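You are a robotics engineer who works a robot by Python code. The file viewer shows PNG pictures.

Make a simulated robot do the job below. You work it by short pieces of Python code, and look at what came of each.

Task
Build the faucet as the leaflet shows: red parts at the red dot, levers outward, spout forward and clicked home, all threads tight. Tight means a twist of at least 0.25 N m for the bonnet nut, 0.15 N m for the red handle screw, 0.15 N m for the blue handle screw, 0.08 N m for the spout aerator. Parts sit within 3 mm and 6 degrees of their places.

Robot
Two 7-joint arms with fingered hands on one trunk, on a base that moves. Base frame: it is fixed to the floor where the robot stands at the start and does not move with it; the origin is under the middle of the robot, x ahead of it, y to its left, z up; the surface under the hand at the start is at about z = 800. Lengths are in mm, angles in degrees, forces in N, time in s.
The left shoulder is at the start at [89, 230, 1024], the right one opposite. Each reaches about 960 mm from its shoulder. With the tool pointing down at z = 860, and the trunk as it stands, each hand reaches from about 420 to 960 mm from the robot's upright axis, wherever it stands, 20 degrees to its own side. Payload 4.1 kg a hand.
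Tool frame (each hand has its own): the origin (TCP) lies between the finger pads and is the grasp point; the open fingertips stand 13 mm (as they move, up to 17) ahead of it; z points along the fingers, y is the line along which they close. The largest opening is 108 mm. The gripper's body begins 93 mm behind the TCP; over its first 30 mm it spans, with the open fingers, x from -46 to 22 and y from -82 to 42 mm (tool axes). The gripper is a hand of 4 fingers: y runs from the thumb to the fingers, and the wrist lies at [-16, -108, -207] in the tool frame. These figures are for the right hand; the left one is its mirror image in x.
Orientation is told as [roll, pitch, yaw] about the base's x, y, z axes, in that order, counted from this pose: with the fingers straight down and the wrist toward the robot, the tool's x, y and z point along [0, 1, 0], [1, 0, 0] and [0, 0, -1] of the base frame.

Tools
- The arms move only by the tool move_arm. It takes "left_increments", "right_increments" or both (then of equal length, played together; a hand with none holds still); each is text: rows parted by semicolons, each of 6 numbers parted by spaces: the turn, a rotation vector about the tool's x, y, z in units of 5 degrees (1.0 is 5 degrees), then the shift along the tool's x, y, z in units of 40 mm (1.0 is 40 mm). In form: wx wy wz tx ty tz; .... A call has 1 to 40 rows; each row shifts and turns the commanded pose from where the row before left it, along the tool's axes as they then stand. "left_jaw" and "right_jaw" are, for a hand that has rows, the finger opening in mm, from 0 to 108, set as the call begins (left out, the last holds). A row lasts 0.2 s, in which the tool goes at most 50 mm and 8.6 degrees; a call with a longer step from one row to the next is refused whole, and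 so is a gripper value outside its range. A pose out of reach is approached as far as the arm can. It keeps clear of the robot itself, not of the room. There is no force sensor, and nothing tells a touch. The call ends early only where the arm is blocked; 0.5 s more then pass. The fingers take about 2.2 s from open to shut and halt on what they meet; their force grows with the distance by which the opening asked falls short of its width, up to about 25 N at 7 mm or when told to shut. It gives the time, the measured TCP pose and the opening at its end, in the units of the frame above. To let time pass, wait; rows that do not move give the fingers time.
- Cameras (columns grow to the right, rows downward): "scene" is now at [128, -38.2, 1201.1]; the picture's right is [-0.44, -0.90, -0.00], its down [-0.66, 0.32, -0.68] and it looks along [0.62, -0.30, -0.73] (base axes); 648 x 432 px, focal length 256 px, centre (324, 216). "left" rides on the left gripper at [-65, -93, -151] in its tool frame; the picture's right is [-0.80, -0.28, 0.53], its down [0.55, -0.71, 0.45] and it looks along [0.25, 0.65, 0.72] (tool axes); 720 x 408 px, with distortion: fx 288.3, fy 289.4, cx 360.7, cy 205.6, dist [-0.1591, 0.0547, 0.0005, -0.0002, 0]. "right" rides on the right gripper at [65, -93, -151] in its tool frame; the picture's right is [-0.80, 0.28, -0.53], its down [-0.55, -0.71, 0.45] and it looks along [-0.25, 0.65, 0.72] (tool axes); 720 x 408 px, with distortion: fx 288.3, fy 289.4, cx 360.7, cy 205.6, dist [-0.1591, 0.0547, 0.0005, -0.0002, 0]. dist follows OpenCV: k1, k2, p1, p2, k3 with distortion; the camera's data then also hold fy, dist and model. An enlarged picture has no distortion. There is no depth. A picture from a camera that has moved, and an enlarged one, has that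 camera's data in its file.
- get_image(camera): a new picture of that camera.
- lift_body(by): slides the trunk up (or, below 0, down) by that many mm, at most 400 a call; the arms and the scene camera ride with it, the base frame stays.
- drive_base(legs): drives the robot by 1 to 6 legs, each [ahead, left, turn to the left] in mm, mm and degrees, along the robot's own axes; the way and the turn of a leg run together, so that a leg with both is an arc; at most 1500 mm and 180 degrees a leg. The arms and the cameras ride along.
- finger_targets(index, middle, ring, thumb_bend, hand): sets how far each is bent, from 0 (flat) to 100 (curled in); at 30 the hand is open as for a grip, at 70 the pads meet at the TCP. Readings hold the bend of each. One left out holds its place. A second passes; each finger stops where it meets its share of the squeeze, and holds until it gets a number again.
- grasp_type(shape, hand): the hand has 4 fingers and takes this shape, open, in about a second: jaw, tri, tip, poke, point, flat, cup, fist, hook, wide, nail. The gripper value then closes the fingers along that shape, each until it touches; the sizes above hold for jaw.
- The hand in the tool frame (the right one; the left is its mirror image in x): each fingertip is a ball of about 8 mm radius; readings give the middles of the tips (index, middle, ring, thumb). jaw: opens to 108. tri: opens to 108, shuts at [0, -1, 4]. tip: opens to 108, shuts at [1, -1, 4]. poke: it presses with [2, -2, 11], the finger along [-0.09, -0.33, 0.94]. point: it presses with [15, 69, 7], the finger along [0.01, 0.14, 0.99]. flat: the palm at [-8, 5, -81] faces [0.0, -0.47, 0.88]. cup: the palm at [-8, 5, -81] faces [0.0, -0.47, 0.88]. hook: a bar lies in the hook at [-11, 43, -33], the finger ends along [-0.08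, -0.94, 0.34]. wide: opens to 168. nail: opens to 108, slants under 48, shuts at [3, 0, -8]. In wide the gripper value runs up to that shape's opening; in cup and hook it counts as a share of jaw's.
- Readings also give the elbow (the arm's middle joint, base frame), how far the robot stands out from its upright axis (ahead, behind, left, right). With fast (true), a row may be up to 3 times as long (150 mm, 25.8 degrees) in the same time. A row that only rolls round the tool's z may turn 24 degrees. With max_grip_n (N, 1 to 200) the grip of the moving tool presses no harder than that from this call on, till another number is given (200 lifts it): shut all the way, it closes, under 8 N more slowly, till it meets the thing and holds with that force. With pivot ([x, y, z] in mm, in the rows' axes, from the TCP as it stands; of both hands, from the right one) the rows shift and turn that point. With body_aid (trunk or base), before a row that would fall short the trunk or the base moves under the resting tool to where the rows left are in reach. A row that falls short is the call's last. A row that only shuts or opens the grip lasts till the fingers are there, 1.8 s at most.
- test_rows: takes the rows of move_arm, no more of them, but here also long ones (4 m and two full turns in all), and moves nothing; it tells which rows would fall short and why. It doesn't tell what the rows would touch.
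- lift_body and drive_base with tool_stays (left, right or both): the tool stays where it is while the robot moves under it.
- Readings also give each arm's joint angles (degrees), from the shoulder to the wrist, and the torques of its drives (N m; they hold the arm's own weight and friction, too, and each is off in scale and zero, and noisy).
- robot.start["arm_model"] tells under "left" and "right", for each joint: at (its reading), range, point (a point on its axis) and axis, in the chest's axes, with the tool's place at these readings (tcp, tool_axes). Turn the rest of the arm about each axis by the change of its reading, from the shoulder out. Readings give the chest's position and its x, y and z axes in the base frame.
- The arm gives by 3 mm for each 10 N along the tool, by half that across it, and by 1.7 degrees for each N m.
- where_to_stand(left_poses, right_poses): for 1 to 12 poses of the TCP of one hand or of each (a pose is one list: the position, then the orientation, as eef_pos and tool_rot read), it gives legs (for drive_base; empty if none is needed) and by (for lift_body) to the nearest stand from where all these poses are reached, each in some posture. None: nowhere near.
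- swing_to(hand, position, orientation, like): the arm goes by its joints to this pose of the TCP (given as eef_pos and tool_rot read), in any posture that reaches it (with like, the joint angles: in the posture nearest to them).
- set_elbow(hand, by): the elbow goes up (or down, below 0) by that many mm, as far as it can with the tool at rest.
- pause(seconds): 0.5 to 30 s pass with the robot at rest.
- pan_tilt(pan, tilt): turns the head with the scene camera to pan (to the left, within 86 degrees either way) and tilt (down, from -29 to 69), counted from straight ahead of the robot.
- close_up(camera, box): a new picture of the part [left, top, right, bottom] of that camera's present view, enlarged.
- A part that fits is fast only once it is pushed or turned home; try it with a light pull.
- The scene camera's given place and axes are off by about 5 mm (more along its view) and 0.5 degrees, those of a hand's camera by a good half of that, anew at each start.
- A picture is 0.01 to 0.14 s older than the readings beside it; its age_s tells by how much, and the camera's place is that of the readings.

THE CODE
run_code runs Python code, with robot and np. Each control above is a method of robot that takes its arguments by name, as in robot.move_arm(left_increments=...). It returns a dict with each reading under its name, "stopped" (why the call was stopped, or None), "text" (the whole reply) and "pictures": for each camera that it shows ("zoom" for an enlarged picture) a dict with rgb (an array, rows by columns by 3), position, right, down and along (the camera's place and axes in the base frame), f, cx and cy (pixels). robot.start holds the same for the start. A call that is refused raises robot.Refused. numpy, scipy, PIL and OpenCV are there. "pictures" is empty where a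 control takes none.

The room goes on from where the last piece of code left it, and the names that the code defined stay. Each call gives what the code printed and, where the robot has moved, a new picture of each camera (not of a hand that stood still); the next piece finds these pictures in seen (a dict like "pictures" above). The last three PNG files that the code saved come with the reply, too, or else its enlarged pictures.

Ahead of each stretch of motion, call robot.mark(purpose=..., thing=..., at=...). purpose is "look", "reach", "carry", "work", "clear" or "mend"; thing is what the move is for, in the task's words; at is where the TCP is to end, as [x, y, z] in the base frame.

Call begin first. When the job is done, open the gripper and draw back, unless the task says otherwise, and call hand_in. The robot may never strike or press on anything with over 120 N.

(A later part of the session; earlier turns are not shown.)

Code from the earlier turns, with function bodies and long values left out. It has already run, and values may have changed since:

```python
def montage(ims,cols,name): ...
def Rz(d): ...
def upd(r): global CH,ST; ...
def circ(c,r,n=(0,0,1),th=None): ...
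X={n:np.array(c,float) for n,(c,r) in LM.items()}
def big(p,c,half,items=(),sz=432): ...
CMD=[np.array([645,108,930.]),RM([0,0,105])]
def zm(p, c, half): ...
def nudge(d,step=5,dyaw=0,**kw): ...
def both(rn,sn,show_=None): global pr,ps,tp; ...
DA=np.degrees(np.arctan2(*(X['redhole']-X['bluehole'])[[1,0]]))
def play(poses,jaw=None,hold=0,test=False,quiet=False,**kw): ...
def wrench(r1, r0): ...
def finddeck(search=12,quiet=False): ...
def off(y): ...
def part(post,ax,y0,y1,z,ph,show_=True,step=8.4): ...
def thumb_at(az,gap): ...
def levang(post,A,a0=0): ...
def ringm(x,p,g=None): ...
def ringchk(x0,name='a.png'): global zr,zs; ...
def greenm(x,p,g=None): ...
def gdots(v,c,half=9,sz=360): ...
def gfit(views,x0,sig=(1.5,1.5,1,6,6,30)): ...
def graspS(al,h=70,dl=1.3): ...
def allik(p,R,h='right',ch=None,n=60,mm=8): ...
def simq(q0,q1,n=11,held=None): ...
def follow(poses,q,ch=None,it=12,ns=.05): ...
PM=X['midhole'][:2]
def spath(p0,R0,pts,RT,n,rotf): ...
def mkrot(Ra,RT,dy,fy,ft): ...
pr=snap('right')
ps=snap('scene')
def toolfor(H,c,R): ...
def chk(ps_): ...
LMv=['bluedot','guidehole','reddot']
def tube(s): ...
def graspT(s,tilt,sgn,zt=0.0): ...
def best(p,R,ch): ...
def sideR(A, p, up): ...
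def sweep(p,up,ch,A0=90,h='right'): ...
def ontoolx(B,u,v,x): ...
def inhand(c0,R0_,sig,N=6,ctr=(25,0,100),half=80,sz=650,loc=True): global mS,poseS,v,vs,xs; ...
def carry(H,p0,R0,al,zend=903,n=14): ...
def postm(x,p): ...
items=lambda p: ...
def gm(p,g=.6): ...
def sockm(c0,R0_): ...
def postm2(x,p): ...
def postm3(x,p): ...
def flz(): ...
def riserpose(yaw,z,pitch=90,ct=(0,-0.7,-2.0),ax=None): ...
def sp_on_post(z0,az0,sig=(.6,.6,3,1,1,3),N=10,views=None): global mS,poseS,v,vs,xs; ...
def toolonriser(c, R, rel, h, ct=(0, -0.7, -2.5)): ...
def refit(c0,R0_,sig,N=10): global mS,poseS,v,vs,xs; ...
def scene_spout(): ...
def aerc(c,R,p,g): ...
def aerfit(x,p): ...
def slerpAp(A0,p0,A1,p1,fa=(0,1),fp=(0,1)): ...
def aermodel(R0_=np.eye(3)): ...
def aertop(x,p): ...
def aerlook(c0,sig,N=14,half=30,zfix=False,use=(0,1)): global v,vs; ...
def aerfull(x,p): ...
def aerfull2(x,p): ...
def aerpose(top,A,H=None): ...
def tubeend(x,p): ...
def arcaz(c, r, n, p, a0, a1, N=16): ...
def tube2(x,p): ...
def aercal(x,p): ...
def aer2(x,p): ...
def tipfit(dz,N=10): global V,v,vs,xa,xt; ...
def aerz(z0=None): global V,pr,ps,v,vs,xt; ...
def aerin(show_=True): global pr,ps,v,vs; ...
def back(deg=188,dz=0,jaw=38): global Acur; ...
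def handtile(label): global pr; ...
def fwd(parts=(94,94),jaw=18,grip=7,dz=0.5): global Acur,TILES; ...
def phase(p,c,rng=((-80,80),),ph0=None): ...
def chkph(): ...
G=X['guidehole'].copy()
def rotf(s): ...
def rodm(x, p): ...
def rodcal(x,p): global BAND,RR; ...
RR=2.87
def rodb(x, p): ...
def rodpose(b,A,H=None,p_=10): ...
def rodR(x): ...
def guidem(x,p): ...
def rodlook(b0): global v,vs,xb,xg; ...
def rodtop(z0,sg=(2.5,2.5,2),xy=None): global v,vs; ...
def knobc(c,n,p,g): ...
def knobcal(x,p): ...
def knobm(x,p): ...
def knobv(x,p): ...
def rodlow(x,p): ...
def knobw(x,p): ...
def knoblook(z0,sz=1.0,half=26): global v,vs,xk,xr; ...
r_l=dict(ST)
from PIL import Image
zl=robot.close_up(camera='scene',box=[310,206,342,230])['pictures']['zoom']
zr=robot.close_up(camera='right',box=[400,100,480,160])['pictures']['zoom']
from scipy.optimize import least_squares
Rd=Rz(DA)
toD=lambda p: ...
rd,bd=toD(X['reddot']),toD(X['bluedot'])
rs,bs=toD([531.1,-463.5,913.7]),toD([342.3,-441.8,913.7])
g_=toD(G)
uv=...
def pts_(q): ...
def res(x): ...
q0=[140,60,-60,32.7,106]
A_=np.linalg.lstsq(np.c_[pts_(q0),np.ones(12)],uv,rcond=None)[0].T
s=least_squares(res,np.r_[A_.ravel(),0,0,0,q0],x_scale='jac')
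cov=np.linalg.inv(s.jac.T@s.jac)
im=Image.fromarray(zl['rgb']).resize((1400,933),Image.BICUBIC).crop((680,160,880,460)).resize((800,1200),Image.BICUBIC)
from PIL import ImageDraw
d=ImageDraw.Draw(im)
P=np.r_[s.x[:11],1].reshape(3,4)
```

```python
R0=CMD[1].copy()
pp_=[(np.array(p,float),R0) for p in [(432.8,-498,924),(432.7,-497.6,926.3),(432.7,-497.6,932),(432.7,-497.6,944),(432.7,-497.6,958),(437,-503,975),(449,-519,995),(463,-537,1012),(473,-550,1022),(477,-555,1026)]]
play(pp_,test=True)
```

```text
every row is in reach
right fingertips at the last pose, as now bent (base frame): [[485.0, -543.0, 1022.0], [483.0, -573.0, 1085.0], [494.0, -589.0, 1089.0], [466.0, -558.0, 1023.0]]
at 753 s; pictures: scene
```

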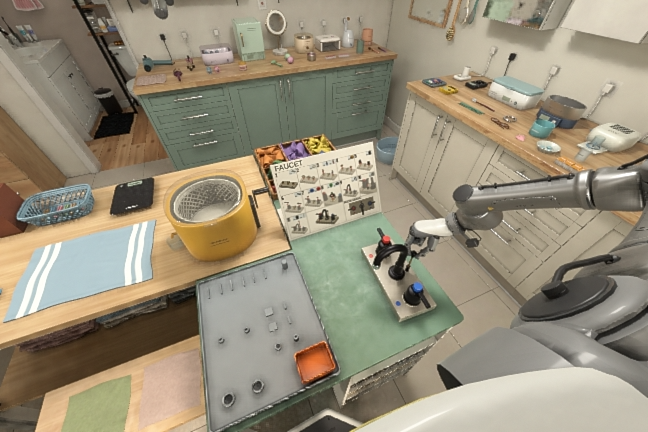

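```python
robot.mark(purpose='clear',thing='lift rod knob',at=[477,-555,1026])
play(pp_[:2],quiet=True)
play([tuple(CMD)],jaw=30,quiet=True); print(ST['right_opening'],ST['right_fingertips'])
if ST['right_opening']<26: play([tuple(CMD)]*2,quiet=True); print(ST['right_opening'])
assert ST['right_opening']>25
play(pp_[2:])
knoblook(916.5,sz=1.2)
```

```text
33.4 [[1.2, 23.3, 4.5], [-9.1, -4.8, -52.3], [-26.6, -8.3, -60.4], [-1.5, -22.8, 3.4]]
t 757.1 pos [475.6, -551.3, 1025.0] rot [11.3, -2.9, 37.8] open 33.4 stop None
  q [26.7, 94.8, -55.8, 92.8, 144.1, -39.2, -62.3] elbow [143.8, -617.1, 1431.1] chest [6.7, -3.5, 1402.7]
  tips [[1.2, 23.3, 4.5], [-9.0, -3.3, -50.8], [-26.7, -7.1, -60.1], [-1.5, -22.8, 3.4]] bend [58.0, 93.0, 95.0, 58.0] tq [8.29, 18.68, 8.99, -2.99, 0.2, 0.12, -0.03]
  cmd [ 477. -555. 1026.] [0. 0. 0.] dev [-1.4  3.7 -1. ]
   r610 corr [-0.41 -0.21 -1.29 -0.04 -0.08 -0.04] used ['guidehole', 'reddot'] bad []
   s611 corr [ 0.03  0.   -0.02  0.01  0.    0.02] used ['bluedot', 'guidehole', 'reddot'] bad []
tcp by cam [ 474.52 -552.24 1025.89] [ 0.15 -0.09 -0.13] vs cmd [-2.48  2.76 -0.11]
  score 7.21 [ 431.45 -494.89  916.56   -0.42    1.33]
  score 7.20 [ 431.44 -494.94  916.58   -0.78    1.55]
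  score 6.83 [ 430.85 -494.03  431.83 -494.97]
  score 6.83 [ 430.85 -494.03  431.83 -494.98]
knob [ 431.45 -494.89  916.56   -0.42    1.33] rod [ 430.85 -494.03  431.83 -494.97] offset [-0.6   0.87  8.94]
at 757 s; pictures: scene, right, a.png
```

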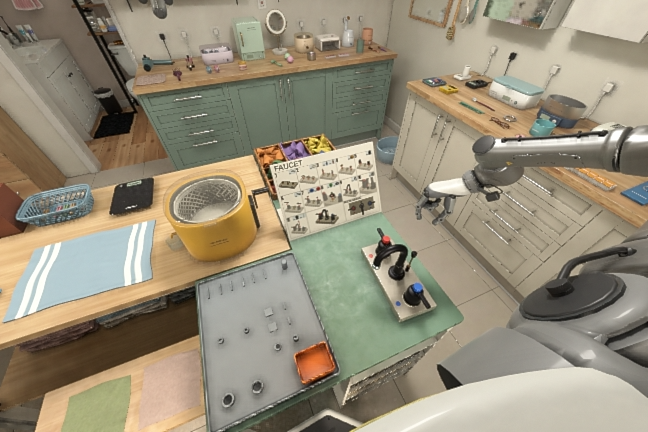

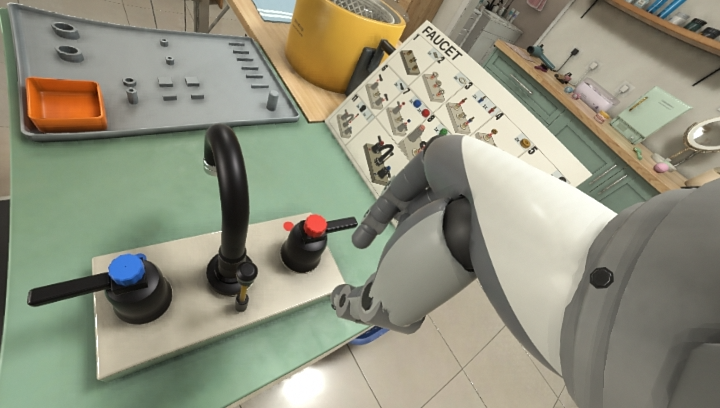

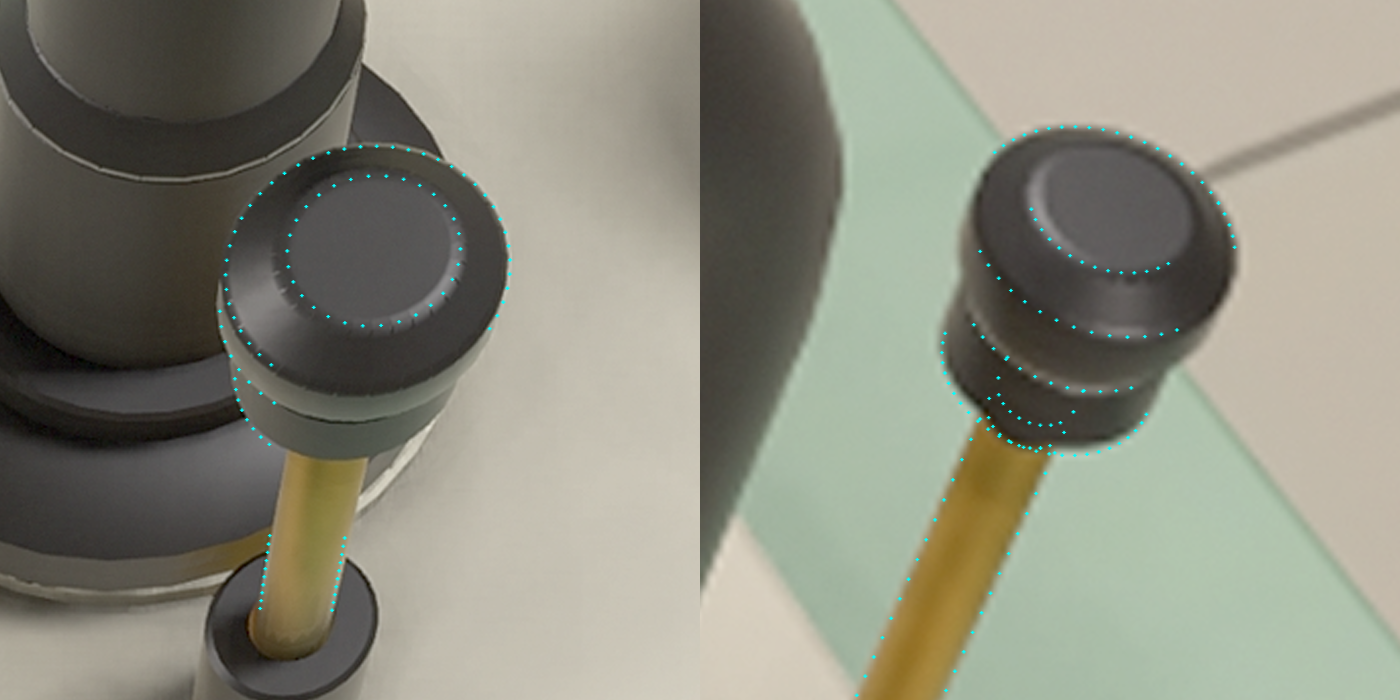

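```python
finddeck()
try: print('spout',scene_spout())
except Exception as e: print('spout err',e)
z=robot.close_up(camera='scene',box=[340,220,460,330])['pictures']['zoom']
Image.fromarray(z['rgb']).resize((1300,int(1300*z['rgb'].shape[0]/z['rgb'].shape[1])),Image.LANCZOS).save('s.png')
z=robot.close_up(camera='right',box=[10,110,380,390])['pictures']['zoom']
Image.fromarray(z['rgb']).resize((1400,int(1400*z['rgb'].shape[0]/z['rgb'].shape[1])),Image.LANCZOS).save('r.png')
```

```text
deck moved [-0.07  0.05] turn 0.09 n 3 res 0.12
scene: spout [ 436.66 -452.62  848.03   -0.2     0.41   82.46]
spout (array([ 436.66, -452.62,  848.03]), array([[ 0.13, -0.99, -0.  ],
       [ 0.99,  0.13,  0.01],
       [-0.01, -0.  ,  1.  ]]))
at 757 s; pictures: a.png, s.png, r.png
```

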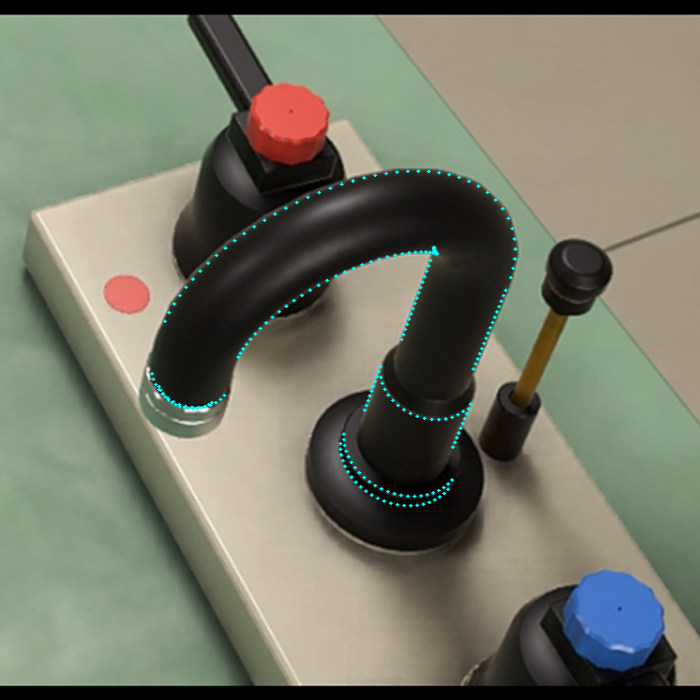

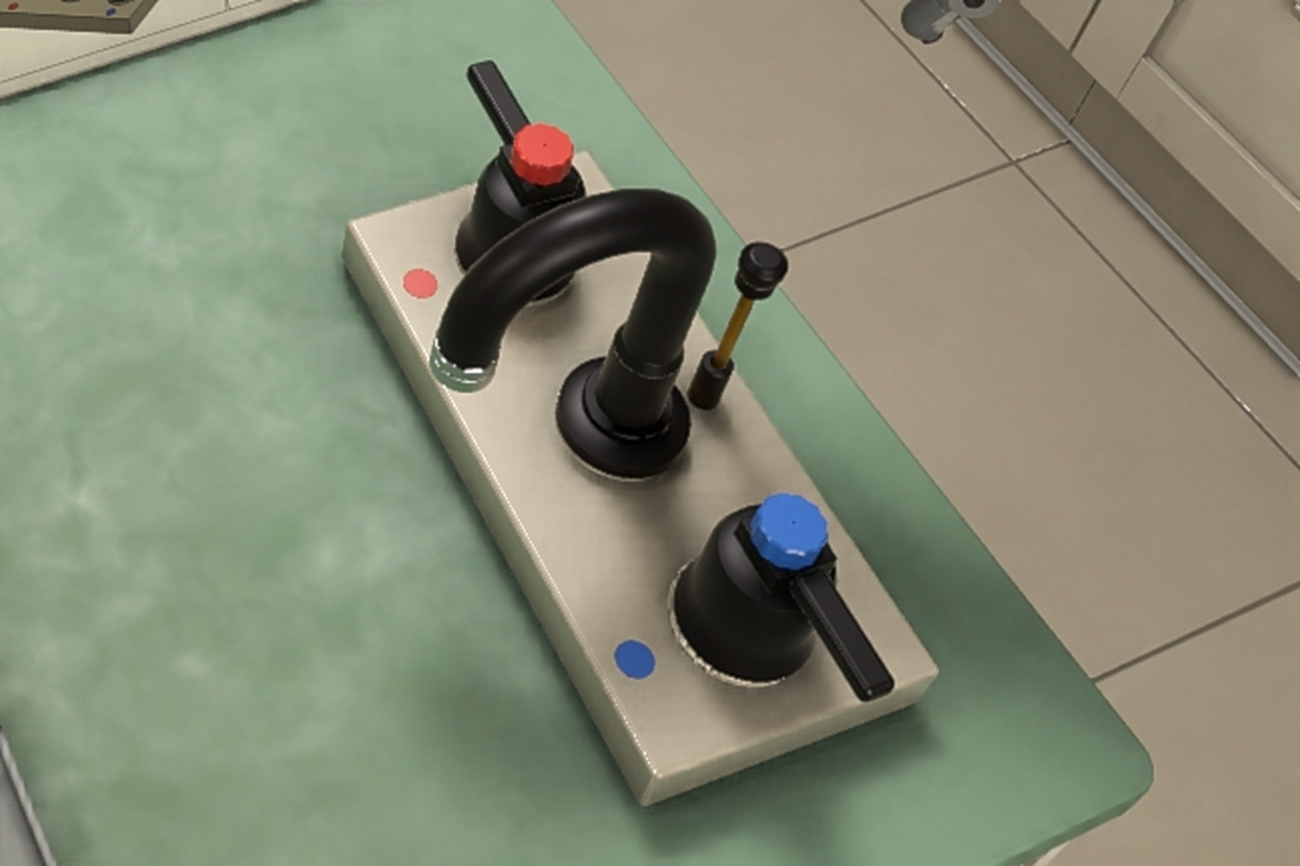

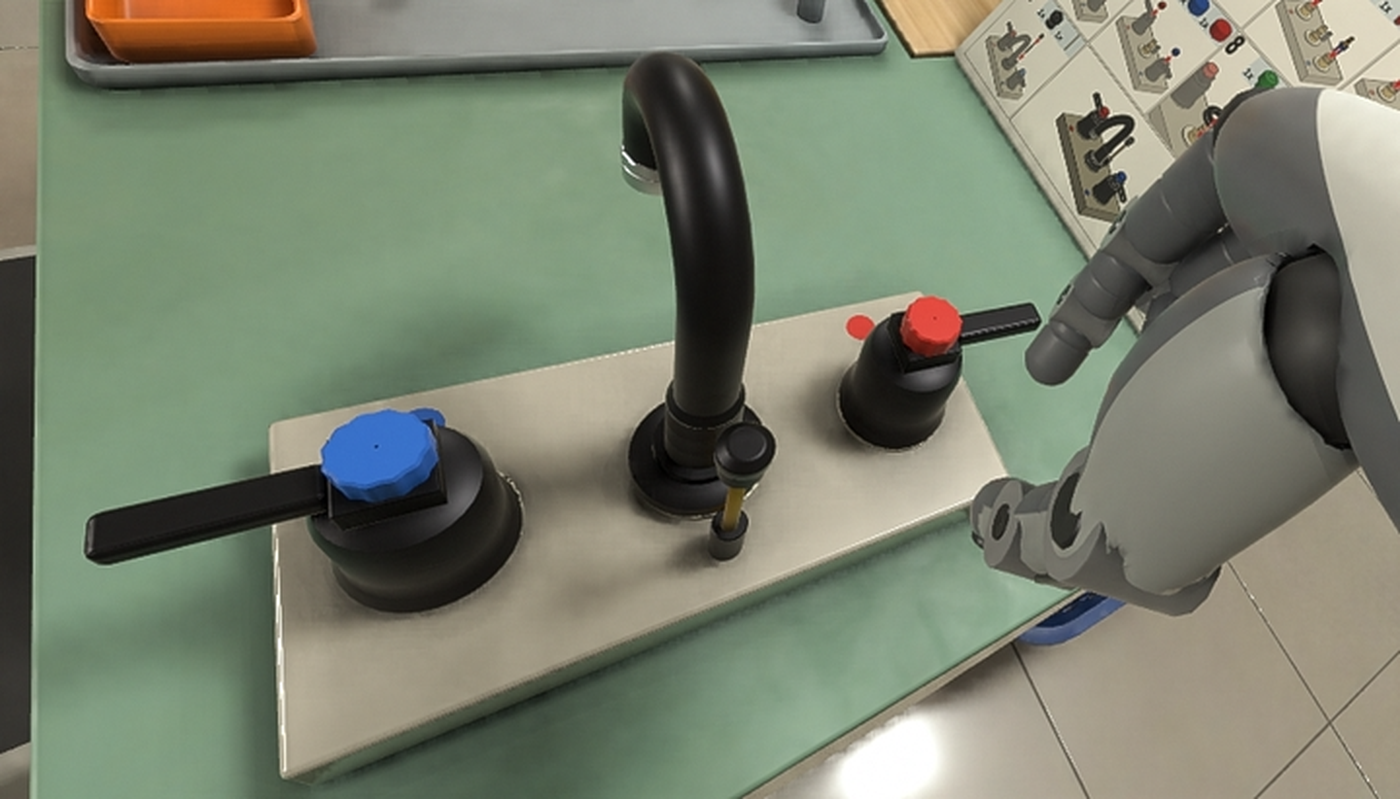

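```python
both(LMv,LMv)
for post,A in (('redhole',0),('bluehole',180)):
    print(post,[round(float(levang(post,A,a0)),2) for a0 in (0,-3,3)])
ims=[]
th=np.linspace(0,2*np.pi,60,endpoint=False); up=np.array([0,0,1.])
for post,A in (('redhole',0),('bluehole',180)):
    c=np.r_[X[post][:2],875]
    for p_ in (ps,pr):
        v_=gm(zm(p_,c+15*uv(A+DA) if callable(uv) else c,75)) if False else None
z=robot.close_up(camera='scene',box=[185,240,350,432])['pictures']['zoom']
Image.fromarray(z['rgb']).resize((1000,int(1000*z['rgb'].shape[0]/z['rgb'].shape[1])),Image.LANCZOS).save('a.png')
```

```text
r614 corr [-0.42 -0.22 -1.28 -0.04 -0.08 -0.04] used ['guidehole', 'reddot'] bad []
   s615 corr [ 0.03  0.   -0.03  0.01  0.    0.02] used ['bluedot', 'guidehole', 'reddot'] bad []
tcp by cam [ 474.52 -552.25 1025.9 ] [ 0.15 -0.09 -0.13] vs cmd [-2.48  2.75 -0.1 ]
Traceback (most recent call last):
  File "code340", line 4, in <module>
    print(post,[round(float(levang(post,A,a0)),2) for a0 in (0,-3,3)])
                            ~~~~~~^^^^^^^^^^^
  File "code197", line 4, in levang
    c=np.r_[X[post][:2],905]; A=A+DA; v1=gam(zm(ps,c+20*uv(A),52),.6); v2=gam(zm(pr,c+20*uv(A),52),.6)
                                                        ~~^^^
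TypeError: 'numpy.ndarray' object is not callable
at 757 s; pictures: 4013_zoom.png, 4014_zoom.png, 4015_zoom.png
```

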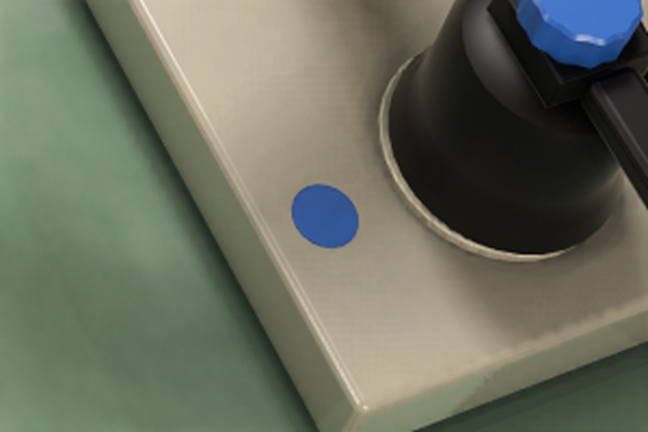

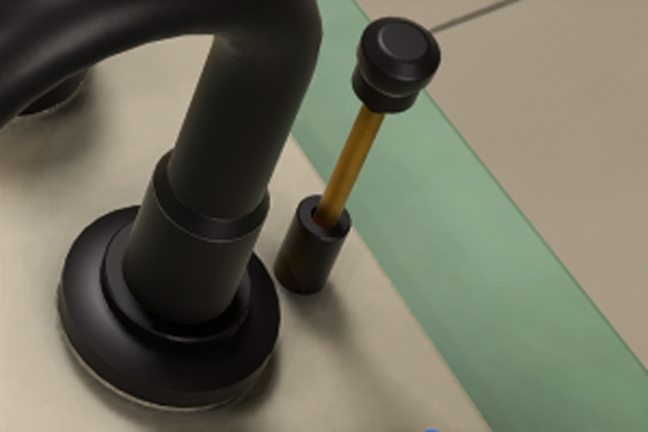

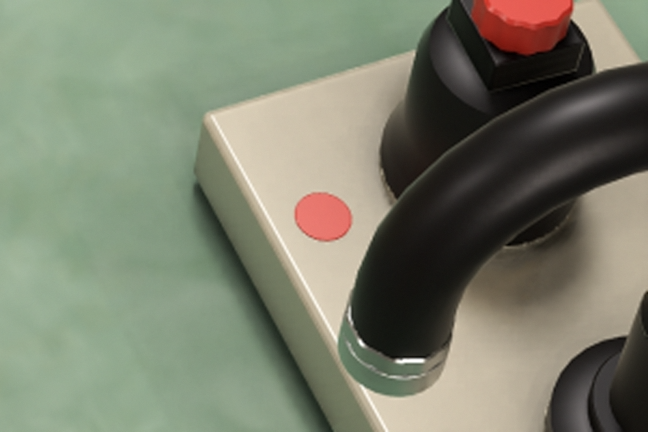

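```python
def uv(a): return np.array([np.cos(np.radians(a)),np.sin(np.radians(a)),0.])
for post,A in (('redhole',0),('bluehole',180)):
    print(post,[round(float(levang(post,A,a0)),2) for a0 in (0,-3,3)])
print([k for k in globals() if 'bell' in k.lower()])
up=np.array([0,0,1.]); th=np.linspace(0,2*np.pi,70,endpoint=False); ims=[]
for post in ('redhole','bluehole'):
    c=np.r_[X[post][:2],850]
    for p_ in (ps,pr):
        v_=gm(zm(p_,c,55))
        ims.append(big(v_,c,52,[circ(np.r_[c[:2],833.2],32,up,th),circ(np.r_[c[:2],833.2],29,up,th)],sz=700)['img'])
montage(ims,2,'b.png')
z=robot.close_up(camera='scene',box=[185,240,350,432])['pictures']['zoom']
Image.fromarray(z['rgb']).resize((1000,int(1000*z['rgb'].shape[0]/z['rgb'].shape[1])),Image.LANCZOS).save('a.png')
```

```text
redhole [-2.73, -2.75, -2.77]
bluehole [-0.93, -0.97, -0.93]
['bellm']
at 757 s; pictures: b.png, a.png
```

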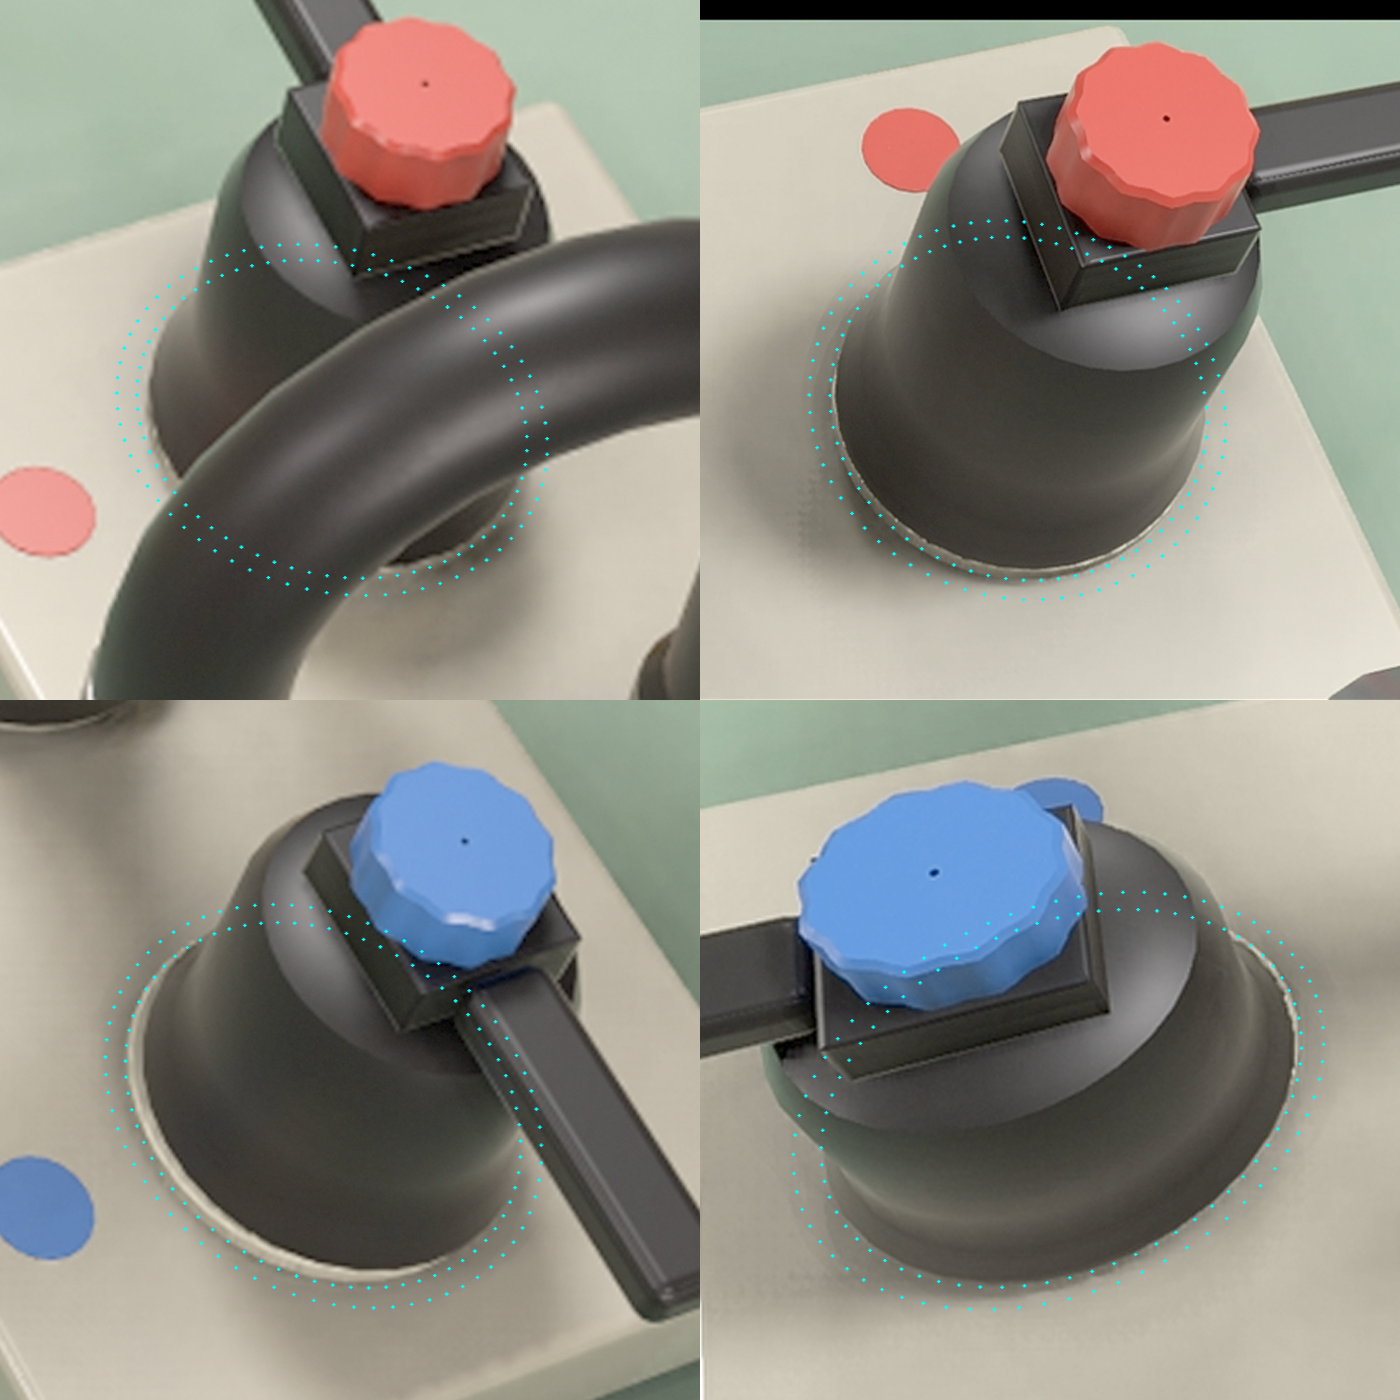

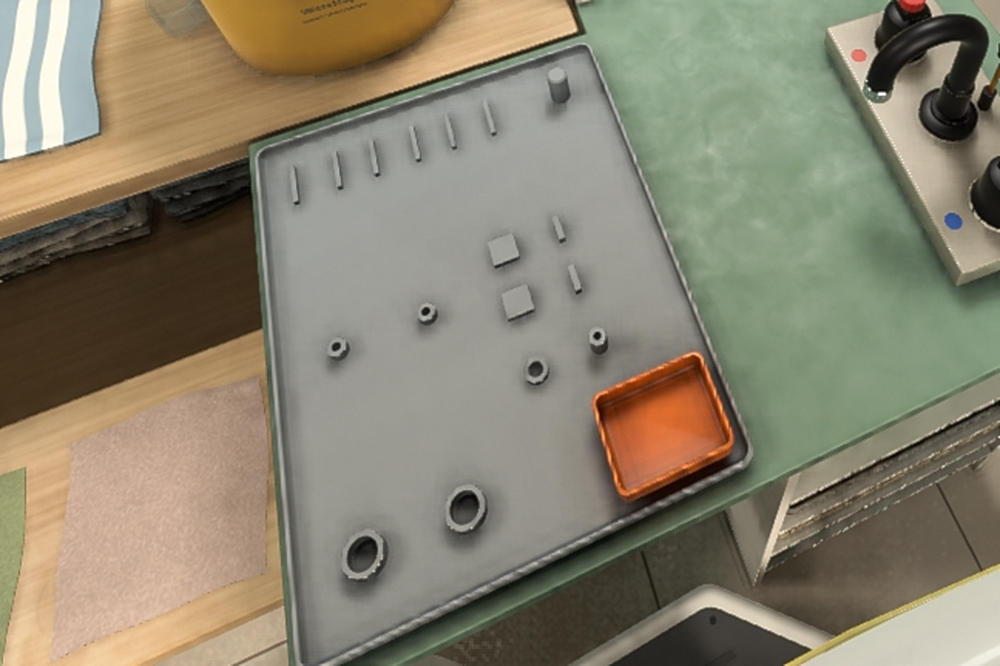

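Request:
hand_in()

```text
Handed in.
```

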